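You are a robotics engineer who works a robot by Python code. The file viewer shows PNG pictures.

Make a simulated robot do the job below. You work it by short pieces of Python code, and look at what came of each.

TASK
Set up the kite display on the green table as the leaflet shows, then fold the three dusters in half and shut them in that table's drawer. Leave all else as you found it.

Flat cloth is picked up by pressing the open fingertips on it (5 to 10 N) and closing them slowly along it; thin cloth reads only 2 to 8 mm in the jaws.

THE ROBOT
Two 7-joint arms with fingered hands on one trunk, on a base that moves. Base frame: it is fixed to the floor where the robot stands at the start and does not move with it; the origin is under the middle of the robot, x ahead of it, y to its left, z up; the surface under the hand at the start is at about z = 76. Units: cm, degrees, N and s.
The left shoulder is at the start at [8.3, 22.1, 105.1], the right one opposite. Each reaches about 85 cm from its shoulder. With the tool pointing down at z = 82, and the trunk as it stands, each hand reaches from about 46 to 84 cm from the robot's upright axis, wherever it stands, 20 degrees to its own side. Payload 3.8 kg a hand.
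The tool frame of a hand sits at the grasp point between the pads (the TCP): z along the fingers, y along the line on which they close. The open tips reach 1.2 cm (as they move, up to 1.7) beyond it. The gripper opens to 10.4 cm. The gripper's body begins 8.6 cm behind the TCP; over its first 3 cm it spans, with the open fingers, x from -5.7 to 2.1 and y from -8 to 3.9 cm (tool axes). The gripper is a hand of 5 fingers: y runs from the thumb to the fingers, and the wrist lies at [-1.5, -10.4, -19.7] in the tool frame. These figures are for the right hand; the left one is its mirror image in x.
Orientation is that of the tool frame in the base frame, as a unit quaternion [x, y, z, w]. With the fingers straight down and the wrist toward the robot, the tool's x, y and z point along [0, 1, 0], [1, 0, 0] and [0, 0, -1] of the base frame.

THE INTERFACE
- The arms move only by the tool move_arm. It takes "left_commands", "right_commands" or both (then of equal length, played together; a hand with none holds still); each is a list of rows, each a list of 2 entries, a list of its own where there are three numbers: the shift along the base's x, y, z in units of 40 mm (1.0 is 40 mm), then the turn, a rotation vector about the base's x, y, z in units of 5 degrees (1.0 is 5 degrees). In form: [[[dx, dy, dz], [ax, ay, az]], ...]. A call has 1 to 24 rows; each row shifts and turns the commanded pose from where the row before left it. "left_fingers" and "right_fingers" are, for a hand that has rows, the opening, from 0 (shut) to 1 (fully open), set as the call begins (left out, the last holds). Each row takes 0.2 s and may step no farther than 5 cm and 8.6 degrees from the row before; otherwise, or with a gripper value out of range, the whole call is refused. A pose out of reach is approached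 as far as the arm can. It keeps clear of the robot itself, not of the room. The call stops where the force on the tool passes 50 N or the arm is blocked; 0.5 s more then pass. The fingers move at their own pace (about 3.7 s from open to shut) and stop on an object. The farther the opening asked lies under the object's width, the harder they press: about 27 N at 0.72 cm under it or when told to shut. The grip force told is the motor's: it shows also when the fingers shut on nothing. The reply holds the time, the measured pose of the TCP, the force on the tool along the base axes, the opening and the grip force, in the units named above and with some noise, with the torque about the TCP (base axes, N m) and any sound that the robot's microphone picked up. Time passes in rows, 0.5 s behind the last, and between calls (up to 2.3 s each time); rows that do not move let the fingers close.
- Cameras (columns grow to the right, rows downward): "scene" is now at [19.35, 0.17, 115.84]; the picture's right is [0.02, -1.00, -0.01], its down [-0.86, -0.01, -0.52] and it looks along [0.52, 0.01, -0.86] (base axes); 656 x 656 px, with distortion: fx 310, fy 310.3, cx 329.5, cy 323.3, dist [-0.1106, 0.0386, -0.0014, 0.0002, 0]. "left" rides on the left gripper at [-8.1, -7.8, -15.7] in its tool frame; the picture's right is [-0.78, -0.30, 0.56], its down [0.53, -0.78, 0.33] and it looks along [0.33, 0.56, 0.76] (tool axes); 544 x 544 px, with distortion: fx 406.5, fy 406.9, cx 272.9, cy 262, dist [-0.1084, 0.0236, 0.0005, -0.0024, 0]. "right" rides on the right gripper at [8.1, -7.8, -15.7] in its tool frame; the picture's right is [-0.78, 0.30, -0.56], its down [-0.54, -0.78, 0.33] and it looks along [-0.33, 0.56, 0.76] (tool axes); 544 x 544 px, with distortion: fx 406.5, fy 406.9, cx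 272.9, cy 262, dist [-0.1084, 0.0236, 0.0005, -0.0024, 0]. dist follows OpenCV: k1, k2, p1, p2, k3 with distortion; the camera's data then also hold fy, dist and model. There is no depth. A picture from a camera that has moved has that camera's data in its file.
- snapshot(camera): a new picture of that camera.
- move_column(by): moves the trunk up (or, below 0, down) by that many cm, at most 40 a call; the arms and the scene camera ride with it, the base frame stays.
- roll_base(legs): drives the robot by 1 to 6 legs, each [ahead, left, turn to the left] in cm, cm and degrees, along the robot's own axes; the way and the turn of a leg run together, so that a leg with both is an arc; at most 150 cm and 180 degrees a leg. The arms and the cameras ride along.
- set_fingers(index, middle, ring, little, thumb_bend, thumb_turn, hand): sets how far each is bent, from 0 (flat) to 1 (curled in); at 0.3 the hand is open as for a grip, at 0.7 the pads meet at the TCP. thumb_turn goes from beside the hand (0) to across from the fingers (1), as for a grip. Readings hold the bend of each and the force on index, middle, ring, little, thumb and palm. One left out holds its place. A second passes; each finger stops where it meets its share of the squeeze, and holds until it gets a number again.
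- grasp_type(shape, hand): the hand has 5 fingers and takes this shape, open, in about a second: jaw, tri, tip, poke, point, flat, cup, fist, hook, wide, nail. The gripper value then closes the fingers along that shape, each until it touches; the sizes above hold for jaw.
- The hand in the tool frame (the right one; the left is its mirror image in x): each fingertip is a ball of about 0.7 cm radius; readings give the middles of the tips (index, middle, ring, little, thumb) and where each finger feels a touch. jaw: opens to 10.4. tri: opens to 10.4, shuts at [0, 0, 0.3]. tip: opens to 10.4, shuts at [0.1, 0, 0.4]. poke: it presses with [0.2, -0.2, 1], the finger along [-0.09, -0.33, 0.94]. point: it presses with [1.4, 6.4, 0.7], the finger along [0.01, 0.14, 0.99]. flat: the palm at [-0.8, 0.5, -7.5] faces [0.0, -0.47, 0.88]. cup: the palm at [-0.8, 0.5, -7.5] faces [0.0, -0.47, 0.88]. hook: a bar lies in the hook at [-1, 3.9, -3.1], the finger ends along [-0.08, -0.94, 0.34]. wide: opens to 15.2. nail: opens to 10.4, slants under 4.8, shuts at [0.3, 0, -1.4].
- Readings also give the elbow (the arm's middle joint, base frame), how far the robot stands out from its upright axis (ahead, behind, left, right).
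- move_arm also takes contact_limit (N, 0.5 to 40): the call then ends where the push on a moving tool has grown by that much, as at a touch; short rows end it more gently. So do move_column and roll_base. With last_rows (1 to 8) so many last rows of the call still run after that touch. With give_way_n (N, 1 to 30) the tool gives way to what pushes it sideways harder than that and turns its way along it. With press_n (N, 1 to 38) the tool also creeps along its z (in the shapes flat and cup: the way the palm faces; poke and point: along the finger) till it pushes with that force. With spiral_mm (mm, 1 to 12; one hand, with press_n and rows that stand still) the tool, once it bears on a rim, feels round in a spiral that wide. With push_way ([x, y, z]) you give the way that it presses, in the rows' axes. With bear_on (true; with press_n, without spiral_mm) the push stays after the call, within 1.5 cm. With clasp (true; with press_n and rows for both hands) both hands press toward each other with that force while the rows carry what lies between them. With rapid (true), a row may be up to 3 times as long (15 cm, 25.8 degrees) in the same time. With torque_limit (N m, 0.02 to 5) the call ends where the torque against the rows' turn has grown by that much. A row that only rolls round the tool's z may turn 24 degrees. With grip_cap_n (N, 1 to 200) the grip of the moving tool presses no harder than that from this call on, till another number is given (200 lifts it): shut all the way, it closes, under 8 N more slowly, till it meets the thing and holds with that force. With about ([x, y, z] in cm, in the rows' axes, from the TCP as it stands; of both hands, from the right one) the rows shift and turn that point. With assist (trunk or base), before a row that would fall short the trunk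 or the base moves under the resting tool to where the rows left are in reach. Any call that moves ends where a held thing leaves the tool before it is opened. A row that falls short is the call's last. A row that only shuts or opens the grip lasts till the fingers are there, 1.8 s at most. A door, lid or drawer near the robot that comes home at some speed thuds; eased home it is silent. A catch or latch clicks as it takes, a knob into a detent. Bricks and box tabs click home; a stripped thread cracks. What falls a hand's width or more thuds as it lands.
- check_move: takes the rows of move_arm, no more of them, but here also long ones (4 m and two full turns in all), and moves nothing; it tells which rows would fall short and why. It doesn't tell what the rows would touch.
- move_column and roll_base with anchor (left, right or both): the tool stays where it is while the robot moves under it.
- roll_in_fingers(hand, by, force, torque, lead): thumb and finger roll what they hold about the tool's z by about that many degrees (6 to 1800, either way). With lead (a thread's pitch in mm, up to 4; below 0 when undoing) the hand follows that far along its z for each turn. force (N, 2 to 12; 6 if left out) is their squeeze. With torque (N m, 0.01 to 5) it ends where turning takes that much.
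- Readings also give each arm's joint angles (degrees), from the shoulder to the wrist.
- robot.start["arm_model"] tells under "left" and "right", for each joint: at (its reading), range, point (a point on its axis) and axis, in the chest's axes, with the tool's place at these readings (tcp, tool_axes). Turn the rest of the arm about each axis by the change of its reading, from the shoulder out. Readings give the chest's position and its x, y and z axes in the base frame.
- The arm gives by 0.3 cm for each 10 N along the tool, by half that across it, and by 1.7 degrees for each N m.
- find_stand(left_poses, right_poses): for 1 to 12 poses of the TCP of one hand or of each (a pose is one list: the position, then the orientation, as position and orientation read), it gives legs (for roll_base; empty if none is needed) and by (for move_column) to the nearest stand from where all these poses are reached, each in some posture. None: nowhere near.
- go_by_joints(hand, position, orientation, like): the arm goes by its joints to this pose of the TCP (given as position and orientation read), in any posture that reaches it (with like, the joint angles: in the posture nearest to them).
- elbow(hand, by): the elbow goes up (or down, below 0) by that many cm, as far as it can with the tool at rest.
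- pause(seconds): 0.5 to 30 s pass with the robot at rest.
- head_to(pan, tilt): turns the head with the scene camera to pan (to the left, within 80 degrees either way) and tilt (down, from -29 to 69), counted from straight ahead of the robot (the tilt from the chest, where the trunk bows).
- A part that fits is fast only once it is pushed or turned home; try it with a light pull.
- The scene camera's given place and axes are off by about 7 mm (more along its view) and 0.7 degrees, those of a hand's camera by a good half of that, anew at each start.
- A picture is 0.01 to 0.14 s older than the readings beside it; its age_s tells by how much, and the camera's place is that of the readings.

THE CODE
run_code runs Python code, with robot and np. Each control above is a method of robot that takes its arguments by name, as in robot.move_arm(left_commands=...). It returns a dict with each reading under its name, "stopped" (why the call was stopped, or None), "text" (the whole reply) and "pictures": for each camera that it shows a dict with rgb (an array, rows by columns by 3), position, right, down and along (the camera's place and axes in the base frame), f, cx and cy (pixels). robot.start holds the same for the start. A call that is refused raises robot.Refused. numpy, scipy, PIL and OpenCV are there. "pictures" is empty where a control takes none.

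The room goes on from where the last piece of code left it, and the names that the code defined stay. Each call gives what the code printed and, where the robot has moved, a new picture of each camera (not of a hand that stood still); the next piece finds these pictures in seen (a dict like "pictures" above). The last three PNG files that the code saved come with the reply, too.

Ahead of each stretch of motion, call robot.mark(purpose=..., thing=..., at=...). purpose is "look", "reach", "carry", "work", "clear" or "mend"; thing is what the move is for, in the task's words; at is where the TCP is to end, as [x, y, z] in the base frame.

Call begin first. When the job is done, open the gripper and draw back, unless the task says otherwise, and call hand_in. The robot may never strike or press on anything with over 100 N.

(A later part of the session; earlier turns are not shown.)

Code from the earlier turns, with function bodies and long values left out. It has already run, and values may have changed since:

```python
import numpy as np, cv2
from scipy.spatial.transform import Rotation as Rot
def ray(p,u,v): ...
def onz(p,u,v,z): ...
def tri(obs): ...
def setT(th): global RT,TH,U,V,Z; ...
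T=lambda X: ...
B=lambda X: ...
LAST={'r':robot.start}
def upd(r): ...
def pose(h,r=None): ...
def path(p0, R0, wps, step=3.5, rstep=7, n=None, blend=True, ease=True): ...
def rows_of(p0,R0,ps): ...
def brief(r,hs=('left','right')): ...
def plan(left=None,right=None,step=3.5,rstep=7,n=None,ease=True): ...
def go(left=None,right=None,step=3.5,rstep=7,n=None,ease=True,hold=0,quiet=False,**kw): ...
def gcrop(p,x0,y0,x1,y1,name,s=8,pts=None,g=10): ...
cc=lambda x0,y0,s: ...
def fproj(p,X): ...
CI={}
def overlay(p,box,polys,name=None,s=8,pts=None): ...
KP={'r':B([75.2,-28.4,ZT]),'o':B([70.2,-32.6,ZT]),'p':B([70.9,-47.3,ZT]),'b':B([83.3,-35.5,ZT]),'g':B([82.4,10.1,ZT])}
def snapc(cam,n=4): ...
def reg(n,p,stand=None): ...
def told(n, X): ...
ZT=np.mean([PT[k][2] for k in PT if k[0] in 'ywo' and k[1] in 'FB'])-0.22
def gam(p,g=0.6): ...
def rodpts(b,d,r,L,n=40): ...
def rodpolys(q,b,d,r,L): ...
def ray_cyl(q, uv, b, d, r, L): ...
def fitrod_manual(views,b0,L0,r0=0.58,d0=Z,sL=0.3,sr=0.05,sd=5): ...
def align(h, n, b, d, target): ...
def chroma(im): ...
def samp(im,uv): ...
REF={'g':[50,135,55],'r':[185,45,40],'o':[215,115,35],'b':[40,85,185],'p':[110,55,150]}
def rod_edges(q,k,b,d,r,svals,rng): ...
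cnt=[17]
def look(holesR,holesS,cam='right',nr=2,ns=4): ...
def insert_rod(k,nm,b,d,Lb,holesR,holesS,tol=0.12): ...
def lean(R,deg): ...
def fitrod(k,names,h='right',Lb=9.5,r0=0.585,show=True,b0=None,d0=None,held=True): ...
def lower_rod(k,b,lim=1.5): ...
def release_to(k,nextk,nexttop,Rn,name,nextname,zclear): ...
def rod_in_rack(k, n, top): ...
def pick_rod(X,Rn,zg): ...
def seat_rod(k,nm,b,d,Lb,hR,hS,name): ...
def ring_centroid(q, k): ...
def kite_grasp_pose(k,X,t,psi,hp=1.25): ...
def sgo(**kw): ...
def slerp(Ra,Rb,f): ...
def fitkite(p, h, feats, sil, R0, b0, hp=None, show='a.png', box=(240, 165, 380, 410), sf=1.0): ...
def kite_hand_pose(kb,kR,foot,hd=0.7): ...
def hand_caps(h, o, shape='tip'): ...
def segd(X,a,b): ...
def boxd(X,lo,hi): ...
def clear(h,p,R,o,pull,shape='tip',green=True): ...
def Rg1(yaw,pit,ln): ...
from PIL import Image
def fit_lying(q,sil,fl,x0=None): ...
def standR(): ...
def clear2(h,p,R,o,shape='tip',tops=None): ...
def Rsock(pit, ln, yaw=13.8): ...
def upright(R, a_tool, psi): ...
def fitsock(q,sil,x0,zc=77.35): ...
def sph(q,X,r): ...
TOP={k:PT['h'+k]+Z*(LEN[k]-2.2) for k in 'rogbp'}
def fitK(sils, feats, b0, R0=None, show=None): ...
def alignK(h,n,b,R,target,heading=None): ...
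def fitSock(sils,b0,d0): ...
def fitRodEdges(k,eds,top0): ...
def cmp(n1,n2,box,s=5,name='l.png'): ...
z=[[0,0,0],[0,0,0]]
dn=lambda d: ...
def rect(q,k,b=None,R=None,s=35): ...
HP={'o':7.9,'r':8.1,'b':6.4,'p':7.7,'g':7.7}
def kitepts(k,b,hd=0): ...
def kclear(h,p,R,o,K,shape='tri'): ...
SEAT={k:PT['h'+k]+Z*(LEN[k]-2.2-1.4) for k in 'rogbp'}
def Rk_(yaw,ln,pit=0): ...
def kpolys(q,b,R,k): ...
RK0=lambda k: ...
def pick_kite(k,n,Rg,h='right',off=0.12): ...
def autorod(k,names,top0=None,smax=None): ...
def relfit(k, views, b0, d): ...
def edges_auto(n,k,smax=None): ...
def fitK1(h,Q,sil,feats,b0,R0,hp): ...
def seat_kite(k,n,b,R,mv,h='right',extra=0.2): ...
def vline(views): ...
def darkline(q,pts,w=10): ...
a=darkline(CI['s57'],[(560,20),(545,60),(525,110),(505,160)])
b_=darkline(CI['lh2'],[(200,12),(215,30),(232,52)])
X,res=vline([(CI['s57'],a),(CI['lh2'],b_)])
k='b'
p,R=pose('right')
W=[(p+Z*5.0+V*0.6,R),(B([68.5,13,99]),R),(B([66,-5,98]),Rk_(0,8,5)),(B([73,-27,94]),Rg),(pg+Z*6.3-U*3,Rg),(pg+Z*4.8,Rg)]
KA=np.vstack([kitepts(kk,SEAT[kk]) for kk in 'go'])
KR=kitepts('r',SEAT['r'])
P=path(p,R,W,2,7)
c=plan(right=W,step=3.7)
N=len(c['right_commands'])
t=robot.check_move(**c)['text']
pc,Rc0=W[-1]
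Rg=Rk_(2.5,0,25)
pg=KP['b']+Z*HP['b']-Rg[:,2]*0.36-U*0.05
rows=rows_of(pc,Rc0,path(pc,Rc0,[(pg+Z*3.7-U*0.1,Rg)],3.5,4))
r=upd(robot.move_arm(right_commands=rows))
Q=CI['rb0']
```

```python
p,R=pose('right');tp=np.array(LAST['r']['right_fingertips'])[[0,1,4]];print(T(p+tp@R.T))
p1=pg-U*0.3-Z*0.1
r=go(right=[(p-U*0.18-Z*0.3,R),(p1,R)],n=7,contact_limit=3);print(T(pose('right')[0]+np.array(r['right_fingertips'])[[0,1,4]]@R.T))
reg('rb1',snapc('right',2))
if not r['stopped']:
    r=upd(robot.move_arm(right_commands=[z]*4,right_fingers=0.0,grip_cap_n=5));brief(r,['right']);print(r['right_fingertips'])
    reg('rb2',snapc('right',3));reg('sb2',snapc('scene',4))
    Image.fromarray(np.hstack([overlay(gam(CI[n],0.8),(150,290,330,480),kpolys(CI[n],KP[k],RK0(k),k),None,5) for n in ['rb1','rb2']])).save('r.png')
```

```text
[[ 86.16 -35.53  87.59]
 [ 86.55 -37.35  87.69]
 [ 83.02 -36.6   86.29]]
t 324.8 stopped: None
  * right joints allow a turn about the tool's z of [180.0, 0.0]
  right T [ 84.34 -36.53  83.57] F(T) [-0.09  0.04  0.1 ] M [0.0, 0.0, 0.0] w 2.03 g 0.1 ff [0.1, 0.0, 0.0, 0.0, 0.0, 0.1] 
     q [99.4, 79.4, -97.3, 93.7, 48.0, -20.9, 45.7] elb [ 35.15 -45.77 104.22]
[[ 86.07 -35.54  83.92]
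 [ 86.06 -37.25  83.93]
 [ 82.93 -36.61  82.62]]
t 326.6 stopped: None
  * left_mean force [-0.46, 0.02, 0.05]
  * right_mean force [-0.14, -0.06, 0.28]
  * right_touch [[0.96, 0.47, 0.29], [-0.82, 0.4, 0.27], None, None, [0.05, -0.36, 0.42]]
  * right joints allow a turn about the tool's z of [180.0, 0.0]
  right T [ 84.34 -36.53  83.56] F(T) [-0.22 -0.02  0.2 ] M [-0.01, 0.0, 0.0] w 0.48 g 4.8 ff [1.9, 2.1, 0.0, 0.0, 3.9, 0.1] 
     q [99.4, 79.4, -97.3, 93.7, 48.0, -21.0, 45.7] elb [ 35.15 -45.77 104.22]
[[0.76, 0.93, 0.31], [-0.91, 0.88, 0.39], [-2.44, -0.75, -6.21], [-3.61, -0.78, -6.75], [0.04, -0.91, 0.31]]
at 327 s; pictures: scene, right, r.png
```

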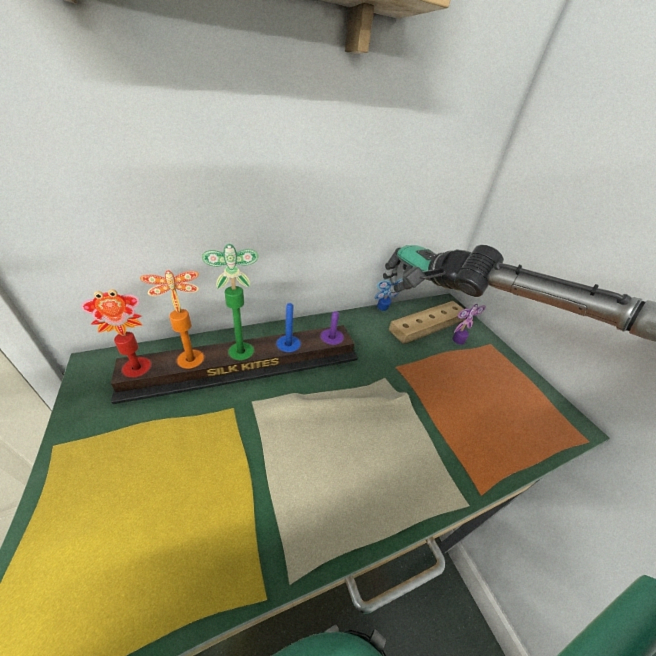

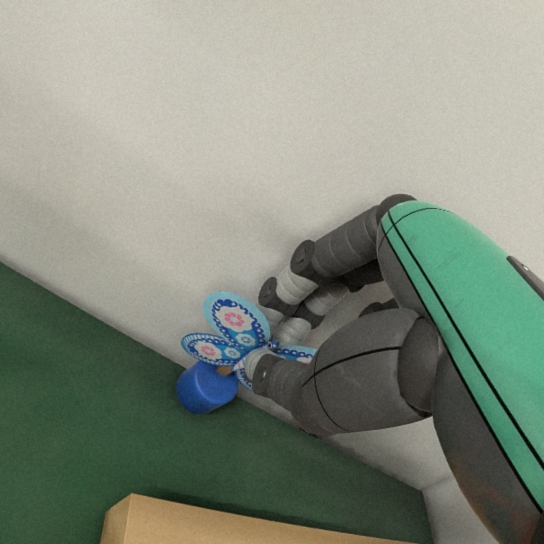

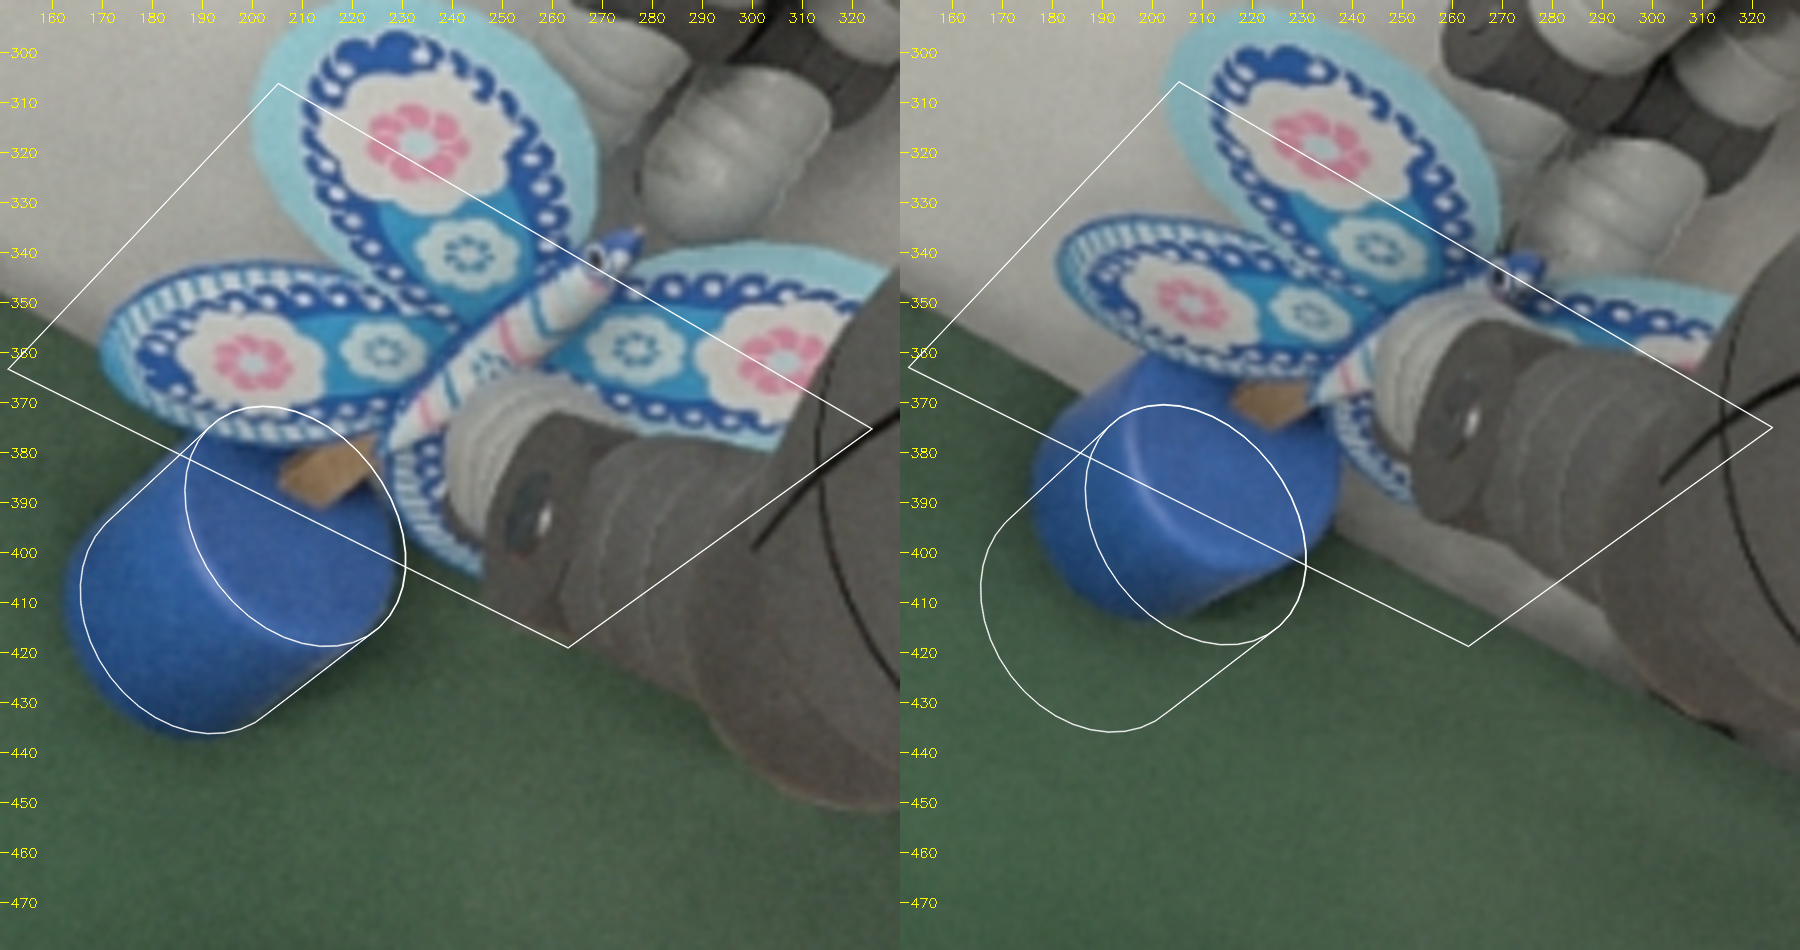

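```python
p,R=pose('right')
R2=Rk_(-0.8,0,8)
W=[(p+Z*3-U*1.2,R),(B([79.5,-31,93]),Rk_(1,0,17)),(B([76,-19,98]),R2),(B([76.3,-12.5,97.8]),R2)]
robot.mark(purpose='carry',thing='blue kite',at=[float(x) for x in B([76.4,-11.2,94])])
r=sgo(right=W,step=3.0);print(r['right_fingertips'])
nm=look('gb','rog',cam='right',nr=3,ns=8);Q=CI[nm[0]];S=CI[nm[1]];print(nm)
gcrop(gam(S,0.8),255,235,335,355,'s.png',9,g=10)
gcrop(gam(Q,0.8),90,275,310,435,'r.png',7,g=10);
```

```text
t 329.4 stopped: None
  * right_touch [[0.88, 0.49, 0.28], [-0.86, 0.31, 0.33], None, None, [0.04, -0.33, 0.35]]
  * right joints allow a turn about the tool's z of [140.0, -190.0]
  right T [ 76.21 -12.48  97.8 ] F(T) [-0.13 -0.06 -0.5 ] M [0.04, -0.04, 0.0] w 0.45 g 5.0 ff [1.9, 2.0, 0.0, 0.0, 4.0, 0.0] 
     q [119.3, 57.8, -88.8, 112.9, 63.6, -76.3, 61.7] elb [ 44.16 -40.17 109.9 ]
[[0.76, 0.93, 0.31], [-0.91, 0.88, 0.39], [-2.51, -0.64, -6.27], [-3.65, -0.7, -6.93], [0.04, -0.91, 0.31]]
r67 lock 2 [-0.01 -0.09  0.01] [-0.07 -0.02  0.06] res 0.07481439969166104
s67 lock 3 [-0. -0. -0.] [-0.  0. -0.] res 0.02945602236050604
['r67', 's67']
at 329 s; pictures: scene, right, s.png, r.png
```

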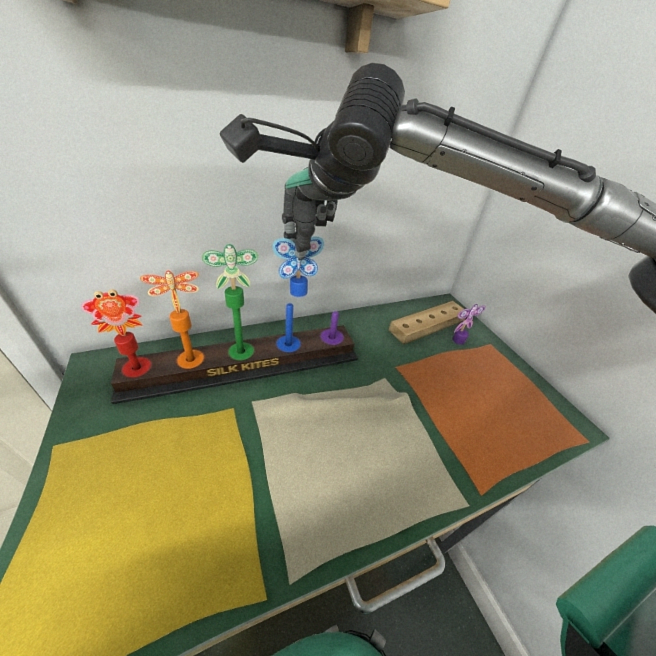

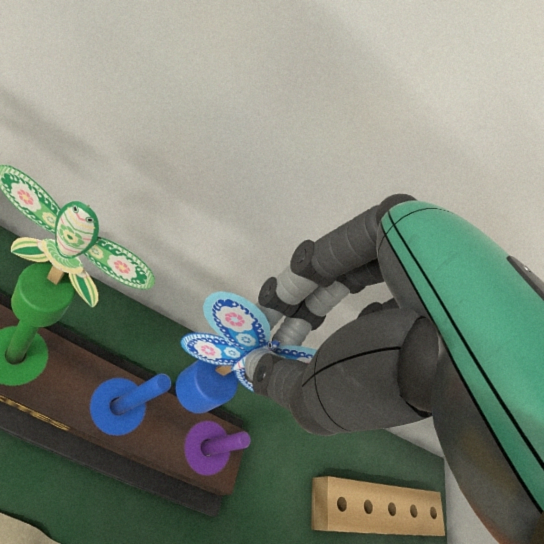

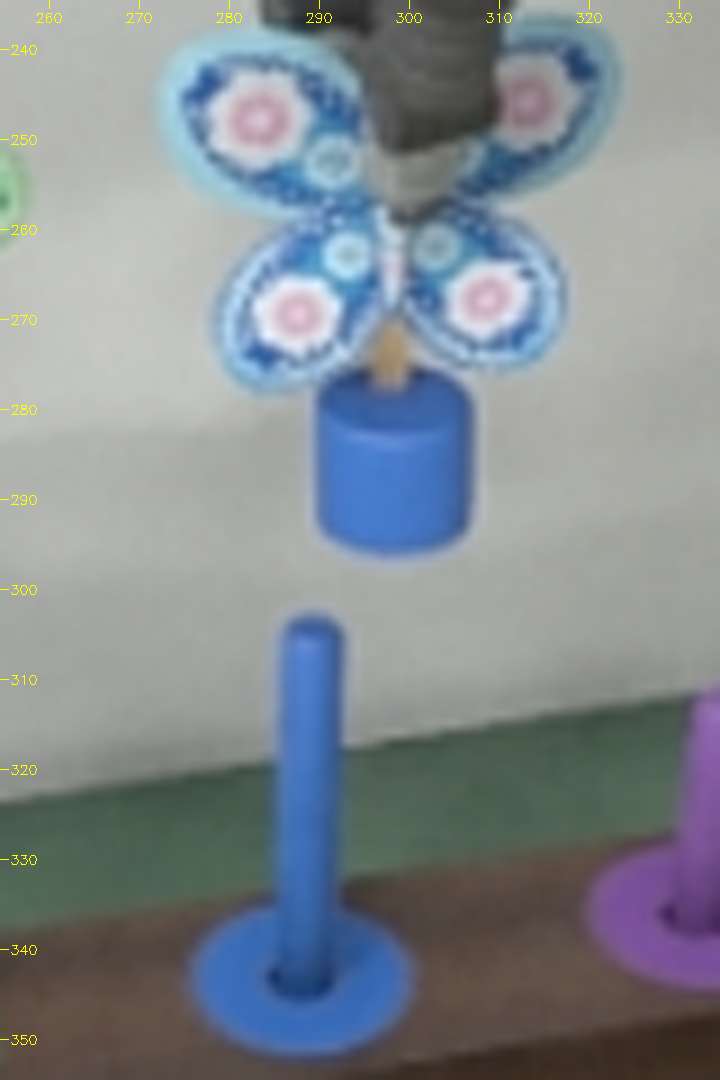

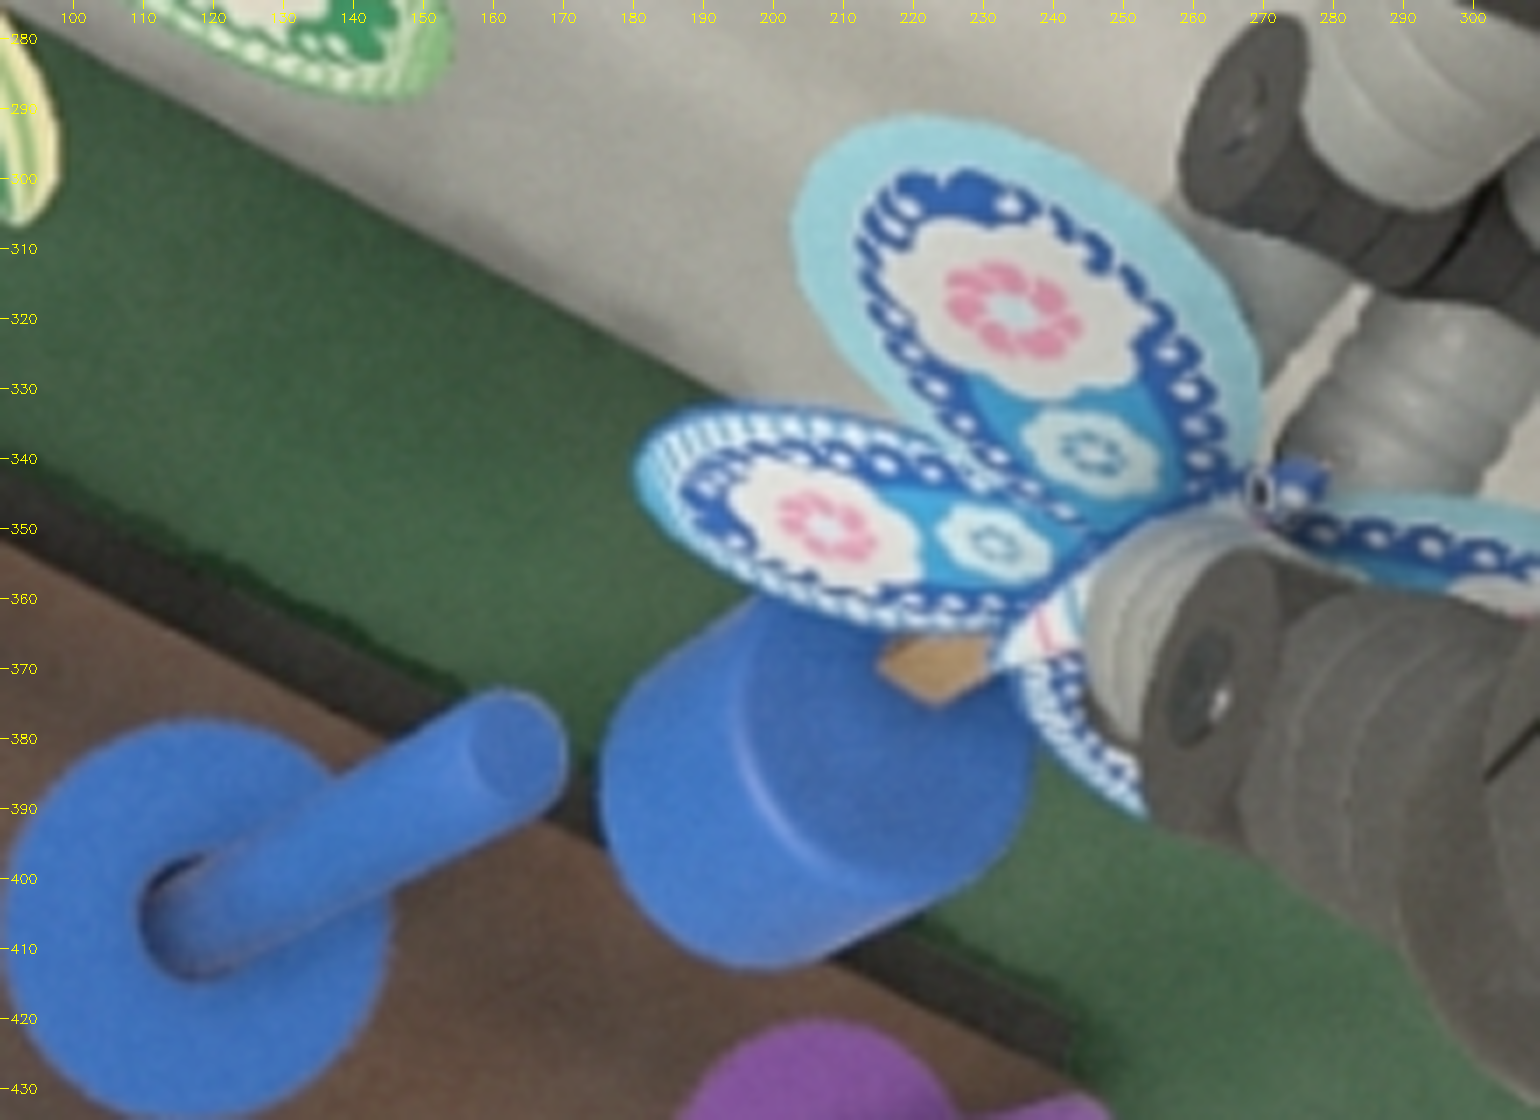

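```python
cs=cc(255,235,9);cl=cc(90,275,7)
silS=[cs(*p) for p in [(315,405),(328,383),(425,368),(458,381),(475,410),(474,470),(471,525),(448,547),(395,557),(345,549),(318,522),(316,460)]]
silQ=[cl(*p) for p in [(597,800),(606,730),(645,678),(735,612),(1036,750),(1020,820),(985,872),(900,922),(820,958),(760,970),(690,950),(630,895)]]
feats=[(S,(0,2.22,7.55),cs(258,118),0.5),(S,(0,-2.22,7.55),cs(526,100),0.5),(S,(0,1.63,4.1),cs(297,314),0.5),(S,(0,-1.63,4.1),cs(487,298),0.5),(Q,(0,2.22,7.55),cl(1014,311),1.5),(Q,(0,1.63,4.1),cl(828,528),1.5)]
bB,RB=fitK([(S,silS,0.04),(Q,silQ,0.025)],feats,pose('right')[0]-Z*7.5)
tb,res=tri([(S,*cs(313,628)),(Q,*cl(517,745))]);print(T(tb),res,T(TOP['b']),T(onz(Q,*cl(517,745),87.65)))
TOP['b']=np.r_[0.5*(tb[:2]+TOP['b'][:2]),87.65]
p1,R1=alignK('right',nm[0],bB,RB,TOP['b']+Z*0.6);p0,R0=pose('right');print(T(p1-p0),np.degrees(T(Rot.from_matrix(R1@R0.T).as_rotvec())))
print(kclear('right',p1-Z*2,R1,2.1,kitepts('g',SEAT['g'])))
r=sgo(right=[(p1,R1)],n=6)
nm=look('gb','rog',cam='right',nr=3,ns=8);Q=CI[nm[0]];S=CI[nm[1]];print(nm)
bE=TOP['b']+Z*0.6
overlay(gam(S,0.8),(255,250,325,355),rodpolys(S,bE,Z,1.4,2.2)+rodpolys(S,TOP['b']-Z*8.6,Z,0.585,8.6),'s.png',9)
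overlay(gam(Q,0.8),(90,305,310,445),rodpolys(Q,bE,Z,1.4,2.2)+rodpolys(Q,TOP['b']-Z*8.6,Z,0.585,8.6),'r.png',7);
```

```text
foot [ 75.79 -12.62  90.45] tilt [3.32 1.57] heading -3.9 
res [-0.  -0.  -0.  -0.7 -1.3 -1.3 -1.2  0.3  0.5  1.3  0.3  0.1 -0.   0.3
 -1.2 -1.4  0.7 -0.1  0.5  1.1 -0.3 -0.5 -0.4 -0.2  0.4  0.6  0.9  0.5
  0.8 -0.4  0.9 -0.4 -1.1 -1.  -0.6  0.7 -0.2  0.1 -0.2]
[ 76.39 -11.32  87.74] [0.02 0.02] [ 76.46 -11.23  87.65] [ 76.43 -11.37  87.65]
[ 0.22  1.14 -2.19] [ 1.65 -3.29  3.03]
3.055249599791213
t 331.0 stopped: None
  * right_touch [[0.74, 0.36, 0.29], [-0.9, 0.32, 0.35], None, None, [-0.07, -0.44, 0.35]]
  * right joints allow a turn about the tool's z of [130.0, -200.0]
  right T [ 76.47 -11.37  95.55] F(T) [-0.13 -0.06 -0.1 ] M [0.01, -0.01, 0.0] w 0.46 g 5.3 ff [1.7, 2.2, 0.0, 0.0, 4.0, 0.0] 
     q [115.7, 59.6, -89.6, 116.2, 58.1, -70.2, 63.9] elb [ 43.67 -40.85 108.69]
r68 lock 2 [ 0.02 -0.09  0.01] [-0.06 -0.04  0.05] res 0.062123142702375844
s68 lock 3 [ 0. -0. -0.] [-0.  0. -0.] res 0.0417363834779394
['r68', 's68']
at 331 s; pictures: scene, right, s.png, r.png
```

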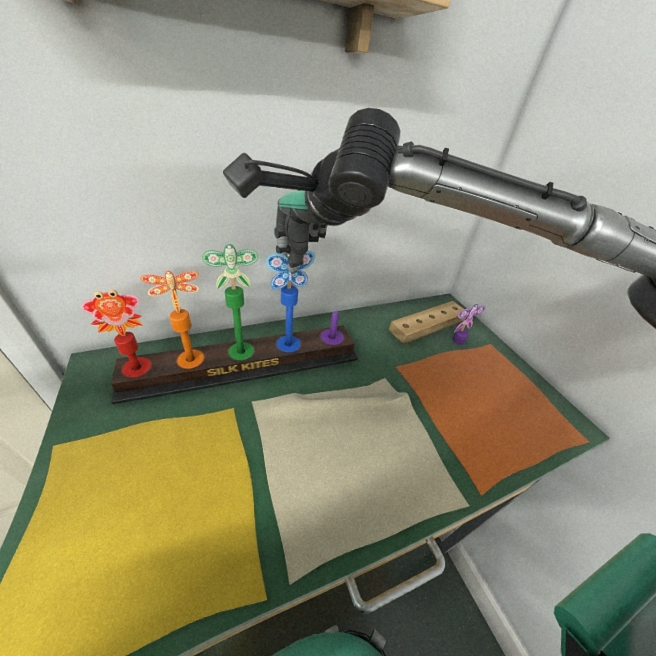

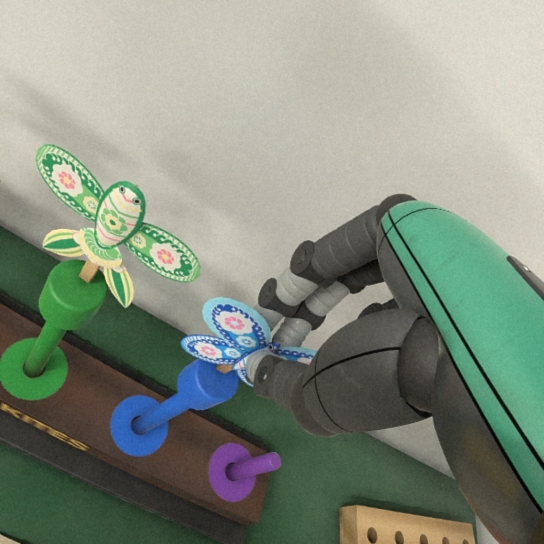

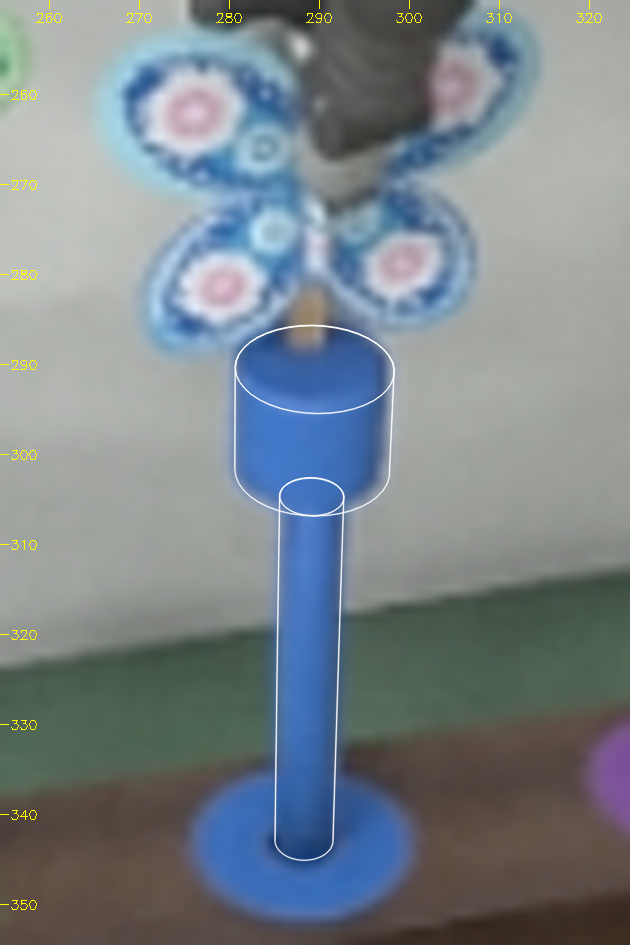

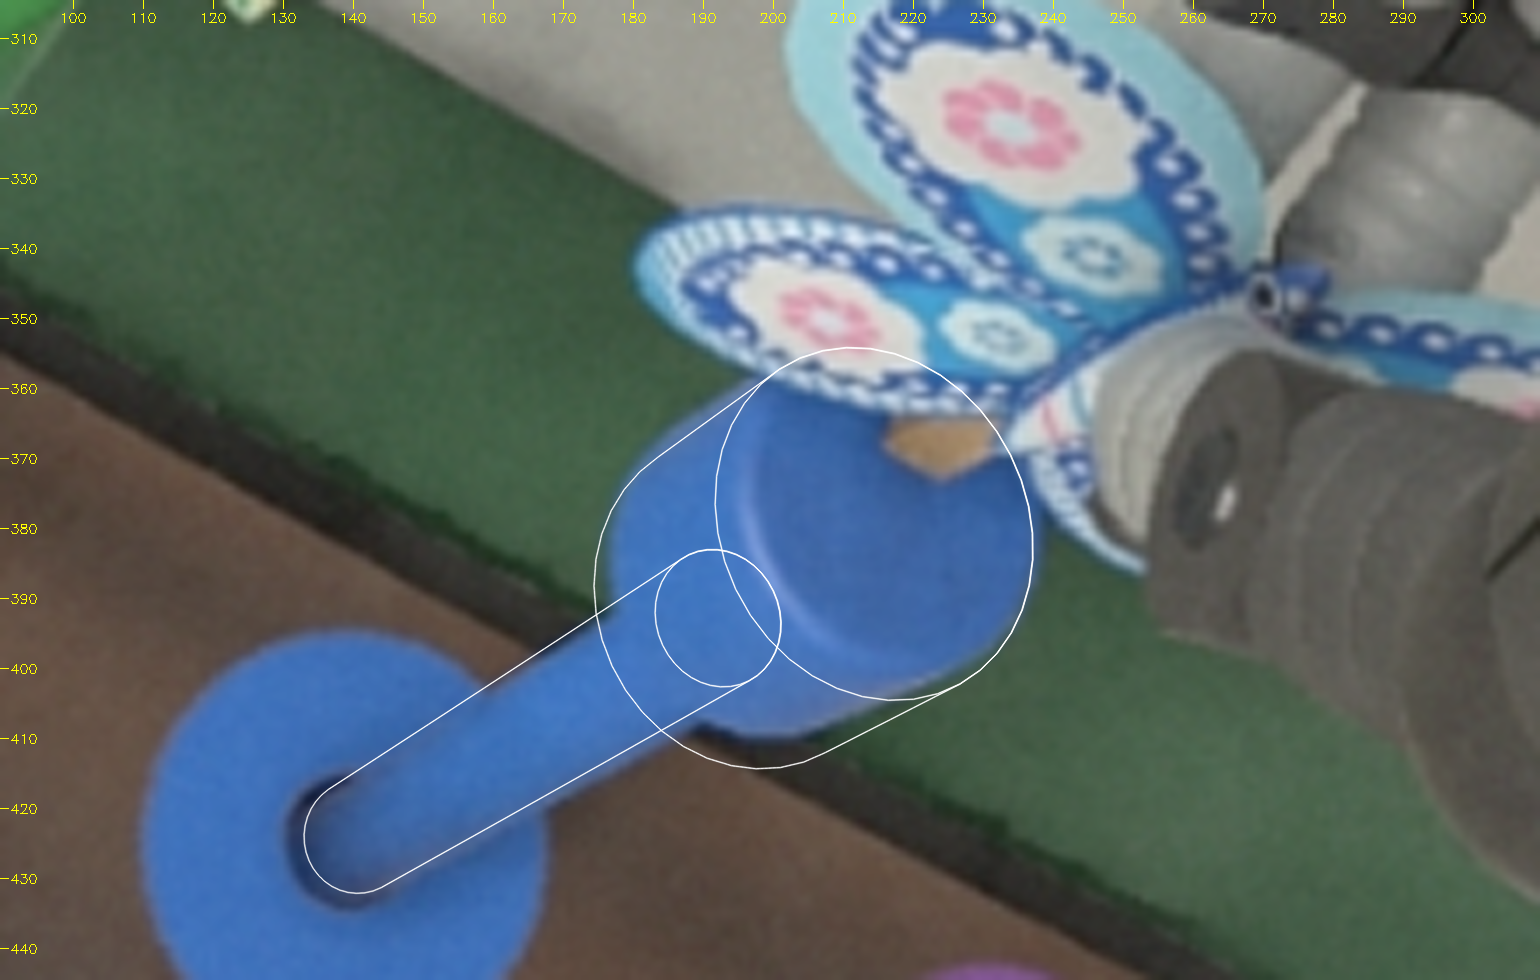

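```python
cs=cc(255,250,9);cl=cc(90,305,7)
# automatic outline of a held socket against whatever lies behind it
def sock_edges(q,k,b,d,rng=0.45,n=60):
    im=q['rgb'].astype(float);ref=chroma(np.array(REF[k]));X=rodpts(b,d,1.4,2.2);uv=fproj(q,X).astype(np.float32);H=cv2.convexHull(uv)[:,0].astype(float)
    c0=H.mean(0);seg=np.r_[0,np.cumsum(np.linalg.norm(np.roll(H,-1,0)-H,axis=1))];Hc=np.vstack([H,H[:1]]);out=[]
    ppc=q['f']/np.linalg.norm(b-q['position'])
    for s in np.linspace(0,seg[-1],n,endpoint=False):
        P0=np.array([np.interp(s,seg,Hc[:,i]) for i in(0,1)]);P1=np.array([np.interp((s+0.5)%seg[-1],seg,Hc[:,i]) for i in(0,1)])
        nn=np.array([(P1-P0)[1],-(P1-P0)[0]]);nn/=np.linalg.norm(nn)
        if nn@(P0-c0)<0: nn=-nn
        ts=np.arange(-rng*ppc-2.5,rng*ppc+2.5,0.1);c=samp(im,P0+ts[:,None]*nn);like=np.linalg.norm(chroma(c)-ref,axis=1)<0.13
        if not like[:10].all() or like[-10:].any(): continue
        i=np.argmax(~like);m=22
        if i-m<0 or i+m>=len(ts) or like[i+8:].any(): continue
        cin,cout=c[i-m],c[i+m]
        if cout.min()>150 and k!='x' and q['f']>320: continue
        dv=cout-cin;a=np.clip((c[i-m:i+m+1]-cin)@dv/(dv@dv),0,1);out.append(P0+nn*(ts[i-m]+((1-a).sum()-0.5)*0.1))
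    return out
silQ=[cl(*p) for p in [(610,570),(620,500),(655,448),(735,388),(1041,530),(1028,595),(990,650),(910,690),(830,725),(770,738),(715,727)]]
silS=sock_edges(S,'b',bE,Z);print(len(silS))
edQ=[cl(*p) for p in [(510,678),(550,654),(595,626),(560,803),(620,767),(680,732)]]
feats=[(S,(0,2.22,7.55),cs(194,112),0.5),(S,(0,-2.22,7.55),cs(452,88),0.7),(S,(0,1.63,4.1),cs(222,286),0.5),(S,(0,-1.63,4.1),cs(404,265),0.5),(Q,(0,2.22,7.55),cl(1012,128),1.5),(Q,(0,1.63,4.1),cl(829,321),1.5)]
bB,RB=fitK([(S,silS,0.05),(Q,silQ,0.025)],feats,bE)
mv=relfit('b',[(S,silS,edges_auto(nm[1],'b',7.5)),(Q,silQ,edQ)],bB,RB[:,2]);print(T(TOP['b']-bB))
overlay(gam(S,0.8),(265,275,315,325),rodpolys(S,bB,RB[:,2],1.4,2.2),None,16)
gcrop(gam(S,0.8),265,275,315,325,'s.png',16,pts=np.array(silS));
```

```text
51
foot [ 76.74 -11.31  88.2 ] tilt [-2.52 -0.26] heading 1.2 
res [ -1.4  -1.2  -1.1  -1.   -1.   -1.3  -1.5  -1.3  -1.2  -1.3  -1.7  -1.5
  -1.1  -1.   -0.5  -0.5  -0.    0.5   0.9   0.2  -0.4  -0.4  -0.2  -0.
  -0.2  -0.6  -0.6  -0.4  -0.4  -0.4  -0.2  -0.3  -0.1  -0.   -1.3  -0.7
  -0.6   0.5  -0.4  -1.2  -0.6  -0.1 -11.8  -8.9   0.9   1.5   0.5  -1.1
  -1.2  -0.9  -1.3  -0.8  -0.9  -1.5  -0.4   0.    0.4   0.8   0.3   0.2
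  -0.1   0.1   0.    0.3   0.3   0.2   0.8  -0.2   0.8  -0.1  -1.1  -1.1
  -0.3   0.7   0.1  -0.1   0.1]
 e [0.26 0.97] sock [ 0.02 -0.02 -0.04] rod [ 0.03 -0.    0.57] rel -0.04 1.2 0.3
 e [0.56 0.83] sock [-0.02  0.01 -0.01] rod [-0.11 -0.06  0.6 ] rel -0.245 0.2 0.3
move [-0.62  0.13  0.  ]
[-0.31  0.03 -0.55]
at 331 s; pictures: s.png
```

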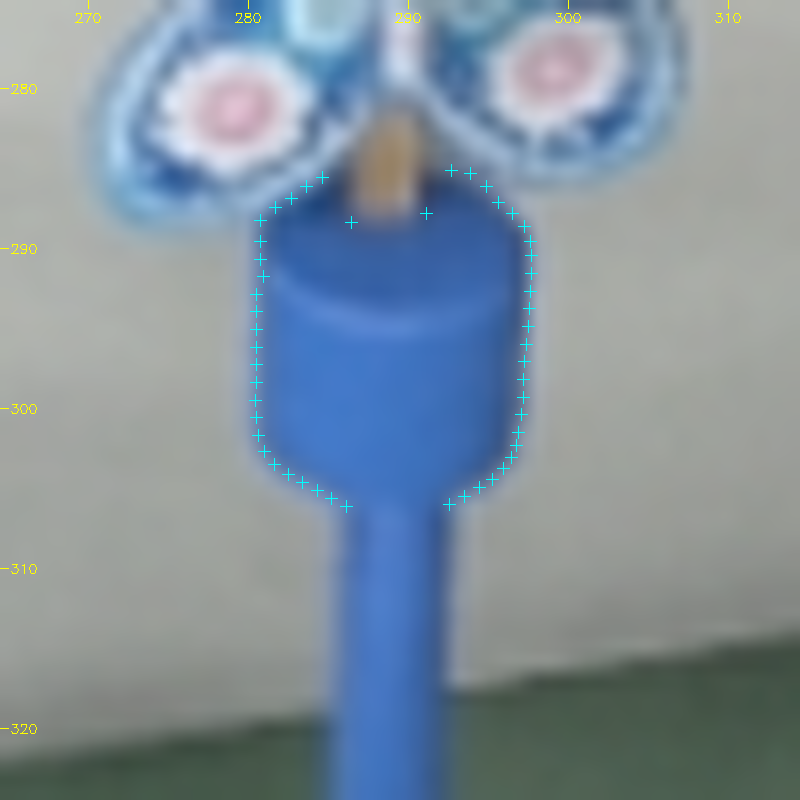

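```python
mv=B([-0.36,0.0,0])
p,R=pose('right');r=go(right=[(p+mv-Z*0.15,R)],n=2,quiet=True)
nm2=look('gb','rog',cam='right',nr=3,ns=8);Q=CI[nm2[0]];S=CI[nm2[1]]
bE=bB+mv-Z*0.15
overlay(gam(S,0.8),(255,250,325,355),rodpolys(S,bE,RB[:,2],1.4,2.2)+rodpolys(S,np.r_[bE[:2],79.05],Z,0.585,8.6),'s.png',9)
overlay(gam(Q,0.8),(90,305,310,445),rodpolys(Q,bE,RB[:,2],1.4,2.2)+rodpolys(Q,np.r_[bE[:2],79.05],Z,0.585,8.6),'r.png',7);
```

```text
r69 lock 2 [ 0.02 -0.09  0.02] [-0.06 -0.04  0.05] res 0.062365665790593994
s69 lock 3 [ 0.  0. -0.] [-0. -0.  0.] res 0.04722935526518768
at 332 s; pictures: scene, right, s.png, r.png
```

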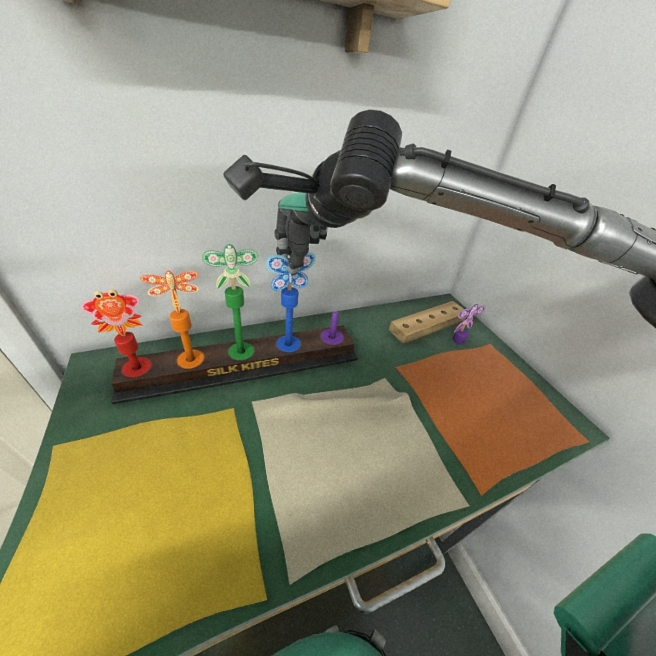

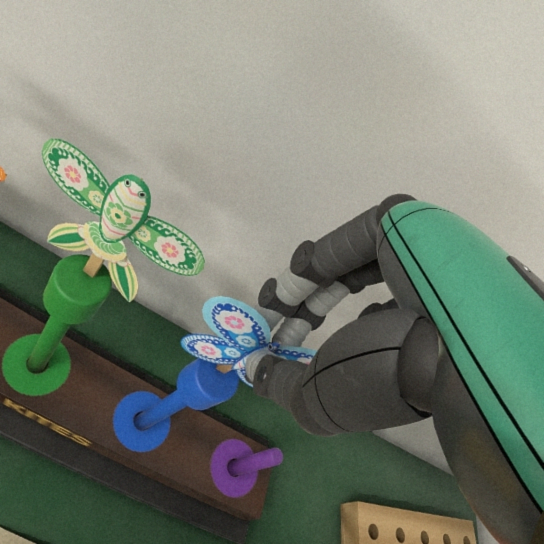

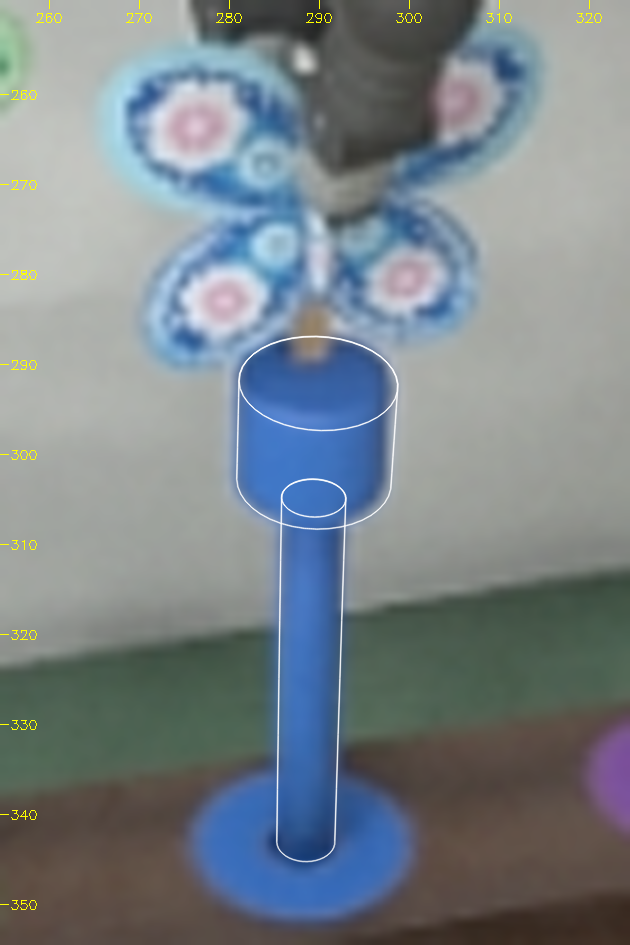

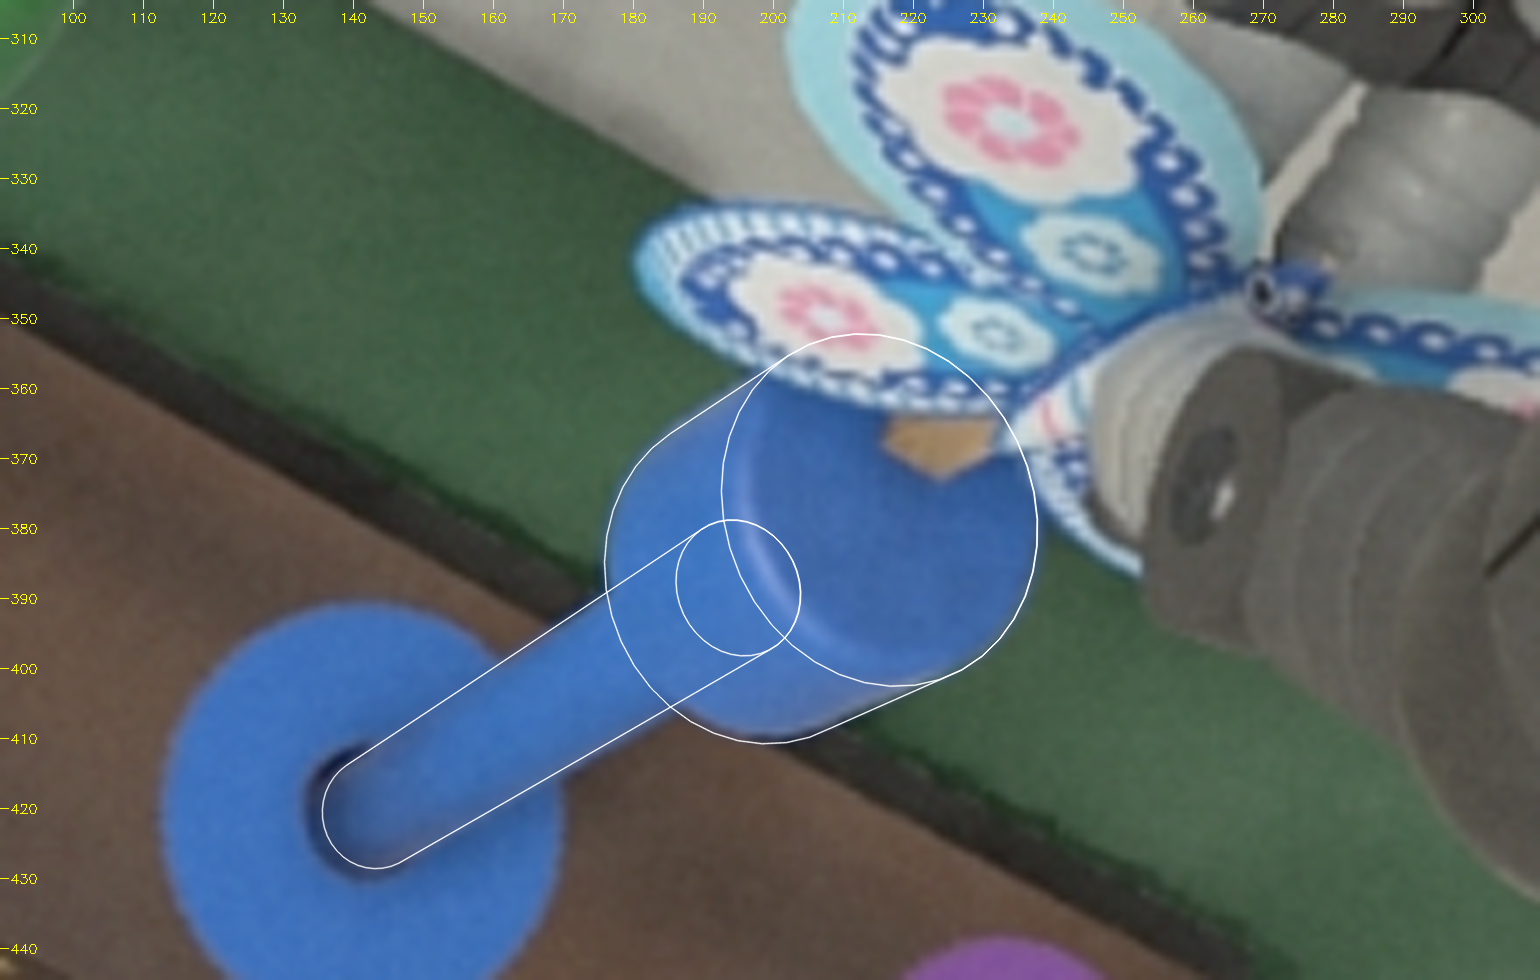

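```python
r=seat_kite('b',nm2[0],bE,RB,B([-0.02,-0.02,0]))
nmD=look('gb','rog',cam='right',nr=3,ns=8);Q=CI[nmD[0]];S=CI[nmD[1]]
overlay(gam(S,0.8),(255,250,325,355),rodpolys(S,SEAT['b'],Z,1.4,2.2),'s.png',8)
overlay(gam(Q,0.8),(90,305,310,445),rodpolys(Q,SEAT['b'],Z,1.4,2.2),'r.png',6);
```

```text
on [ 76.12 -11.35  94.4 ] [-0.17 -0.01 -0.18]
seat [ 76.44 -11.3   93.57] [-0.23  0.01  1.63] planned z 93.67864281548945
r70 lock 2 [ 0.02 -0.08  0.04] [-0.05 -0.04  0.04] res 0.04881525110863549
s70 lock 3 [ 0. -0. -0.] [-0.  0. -0.] res 0.04161546648489889
at 335 s; pictures: scene, right, s.png, r.png
```

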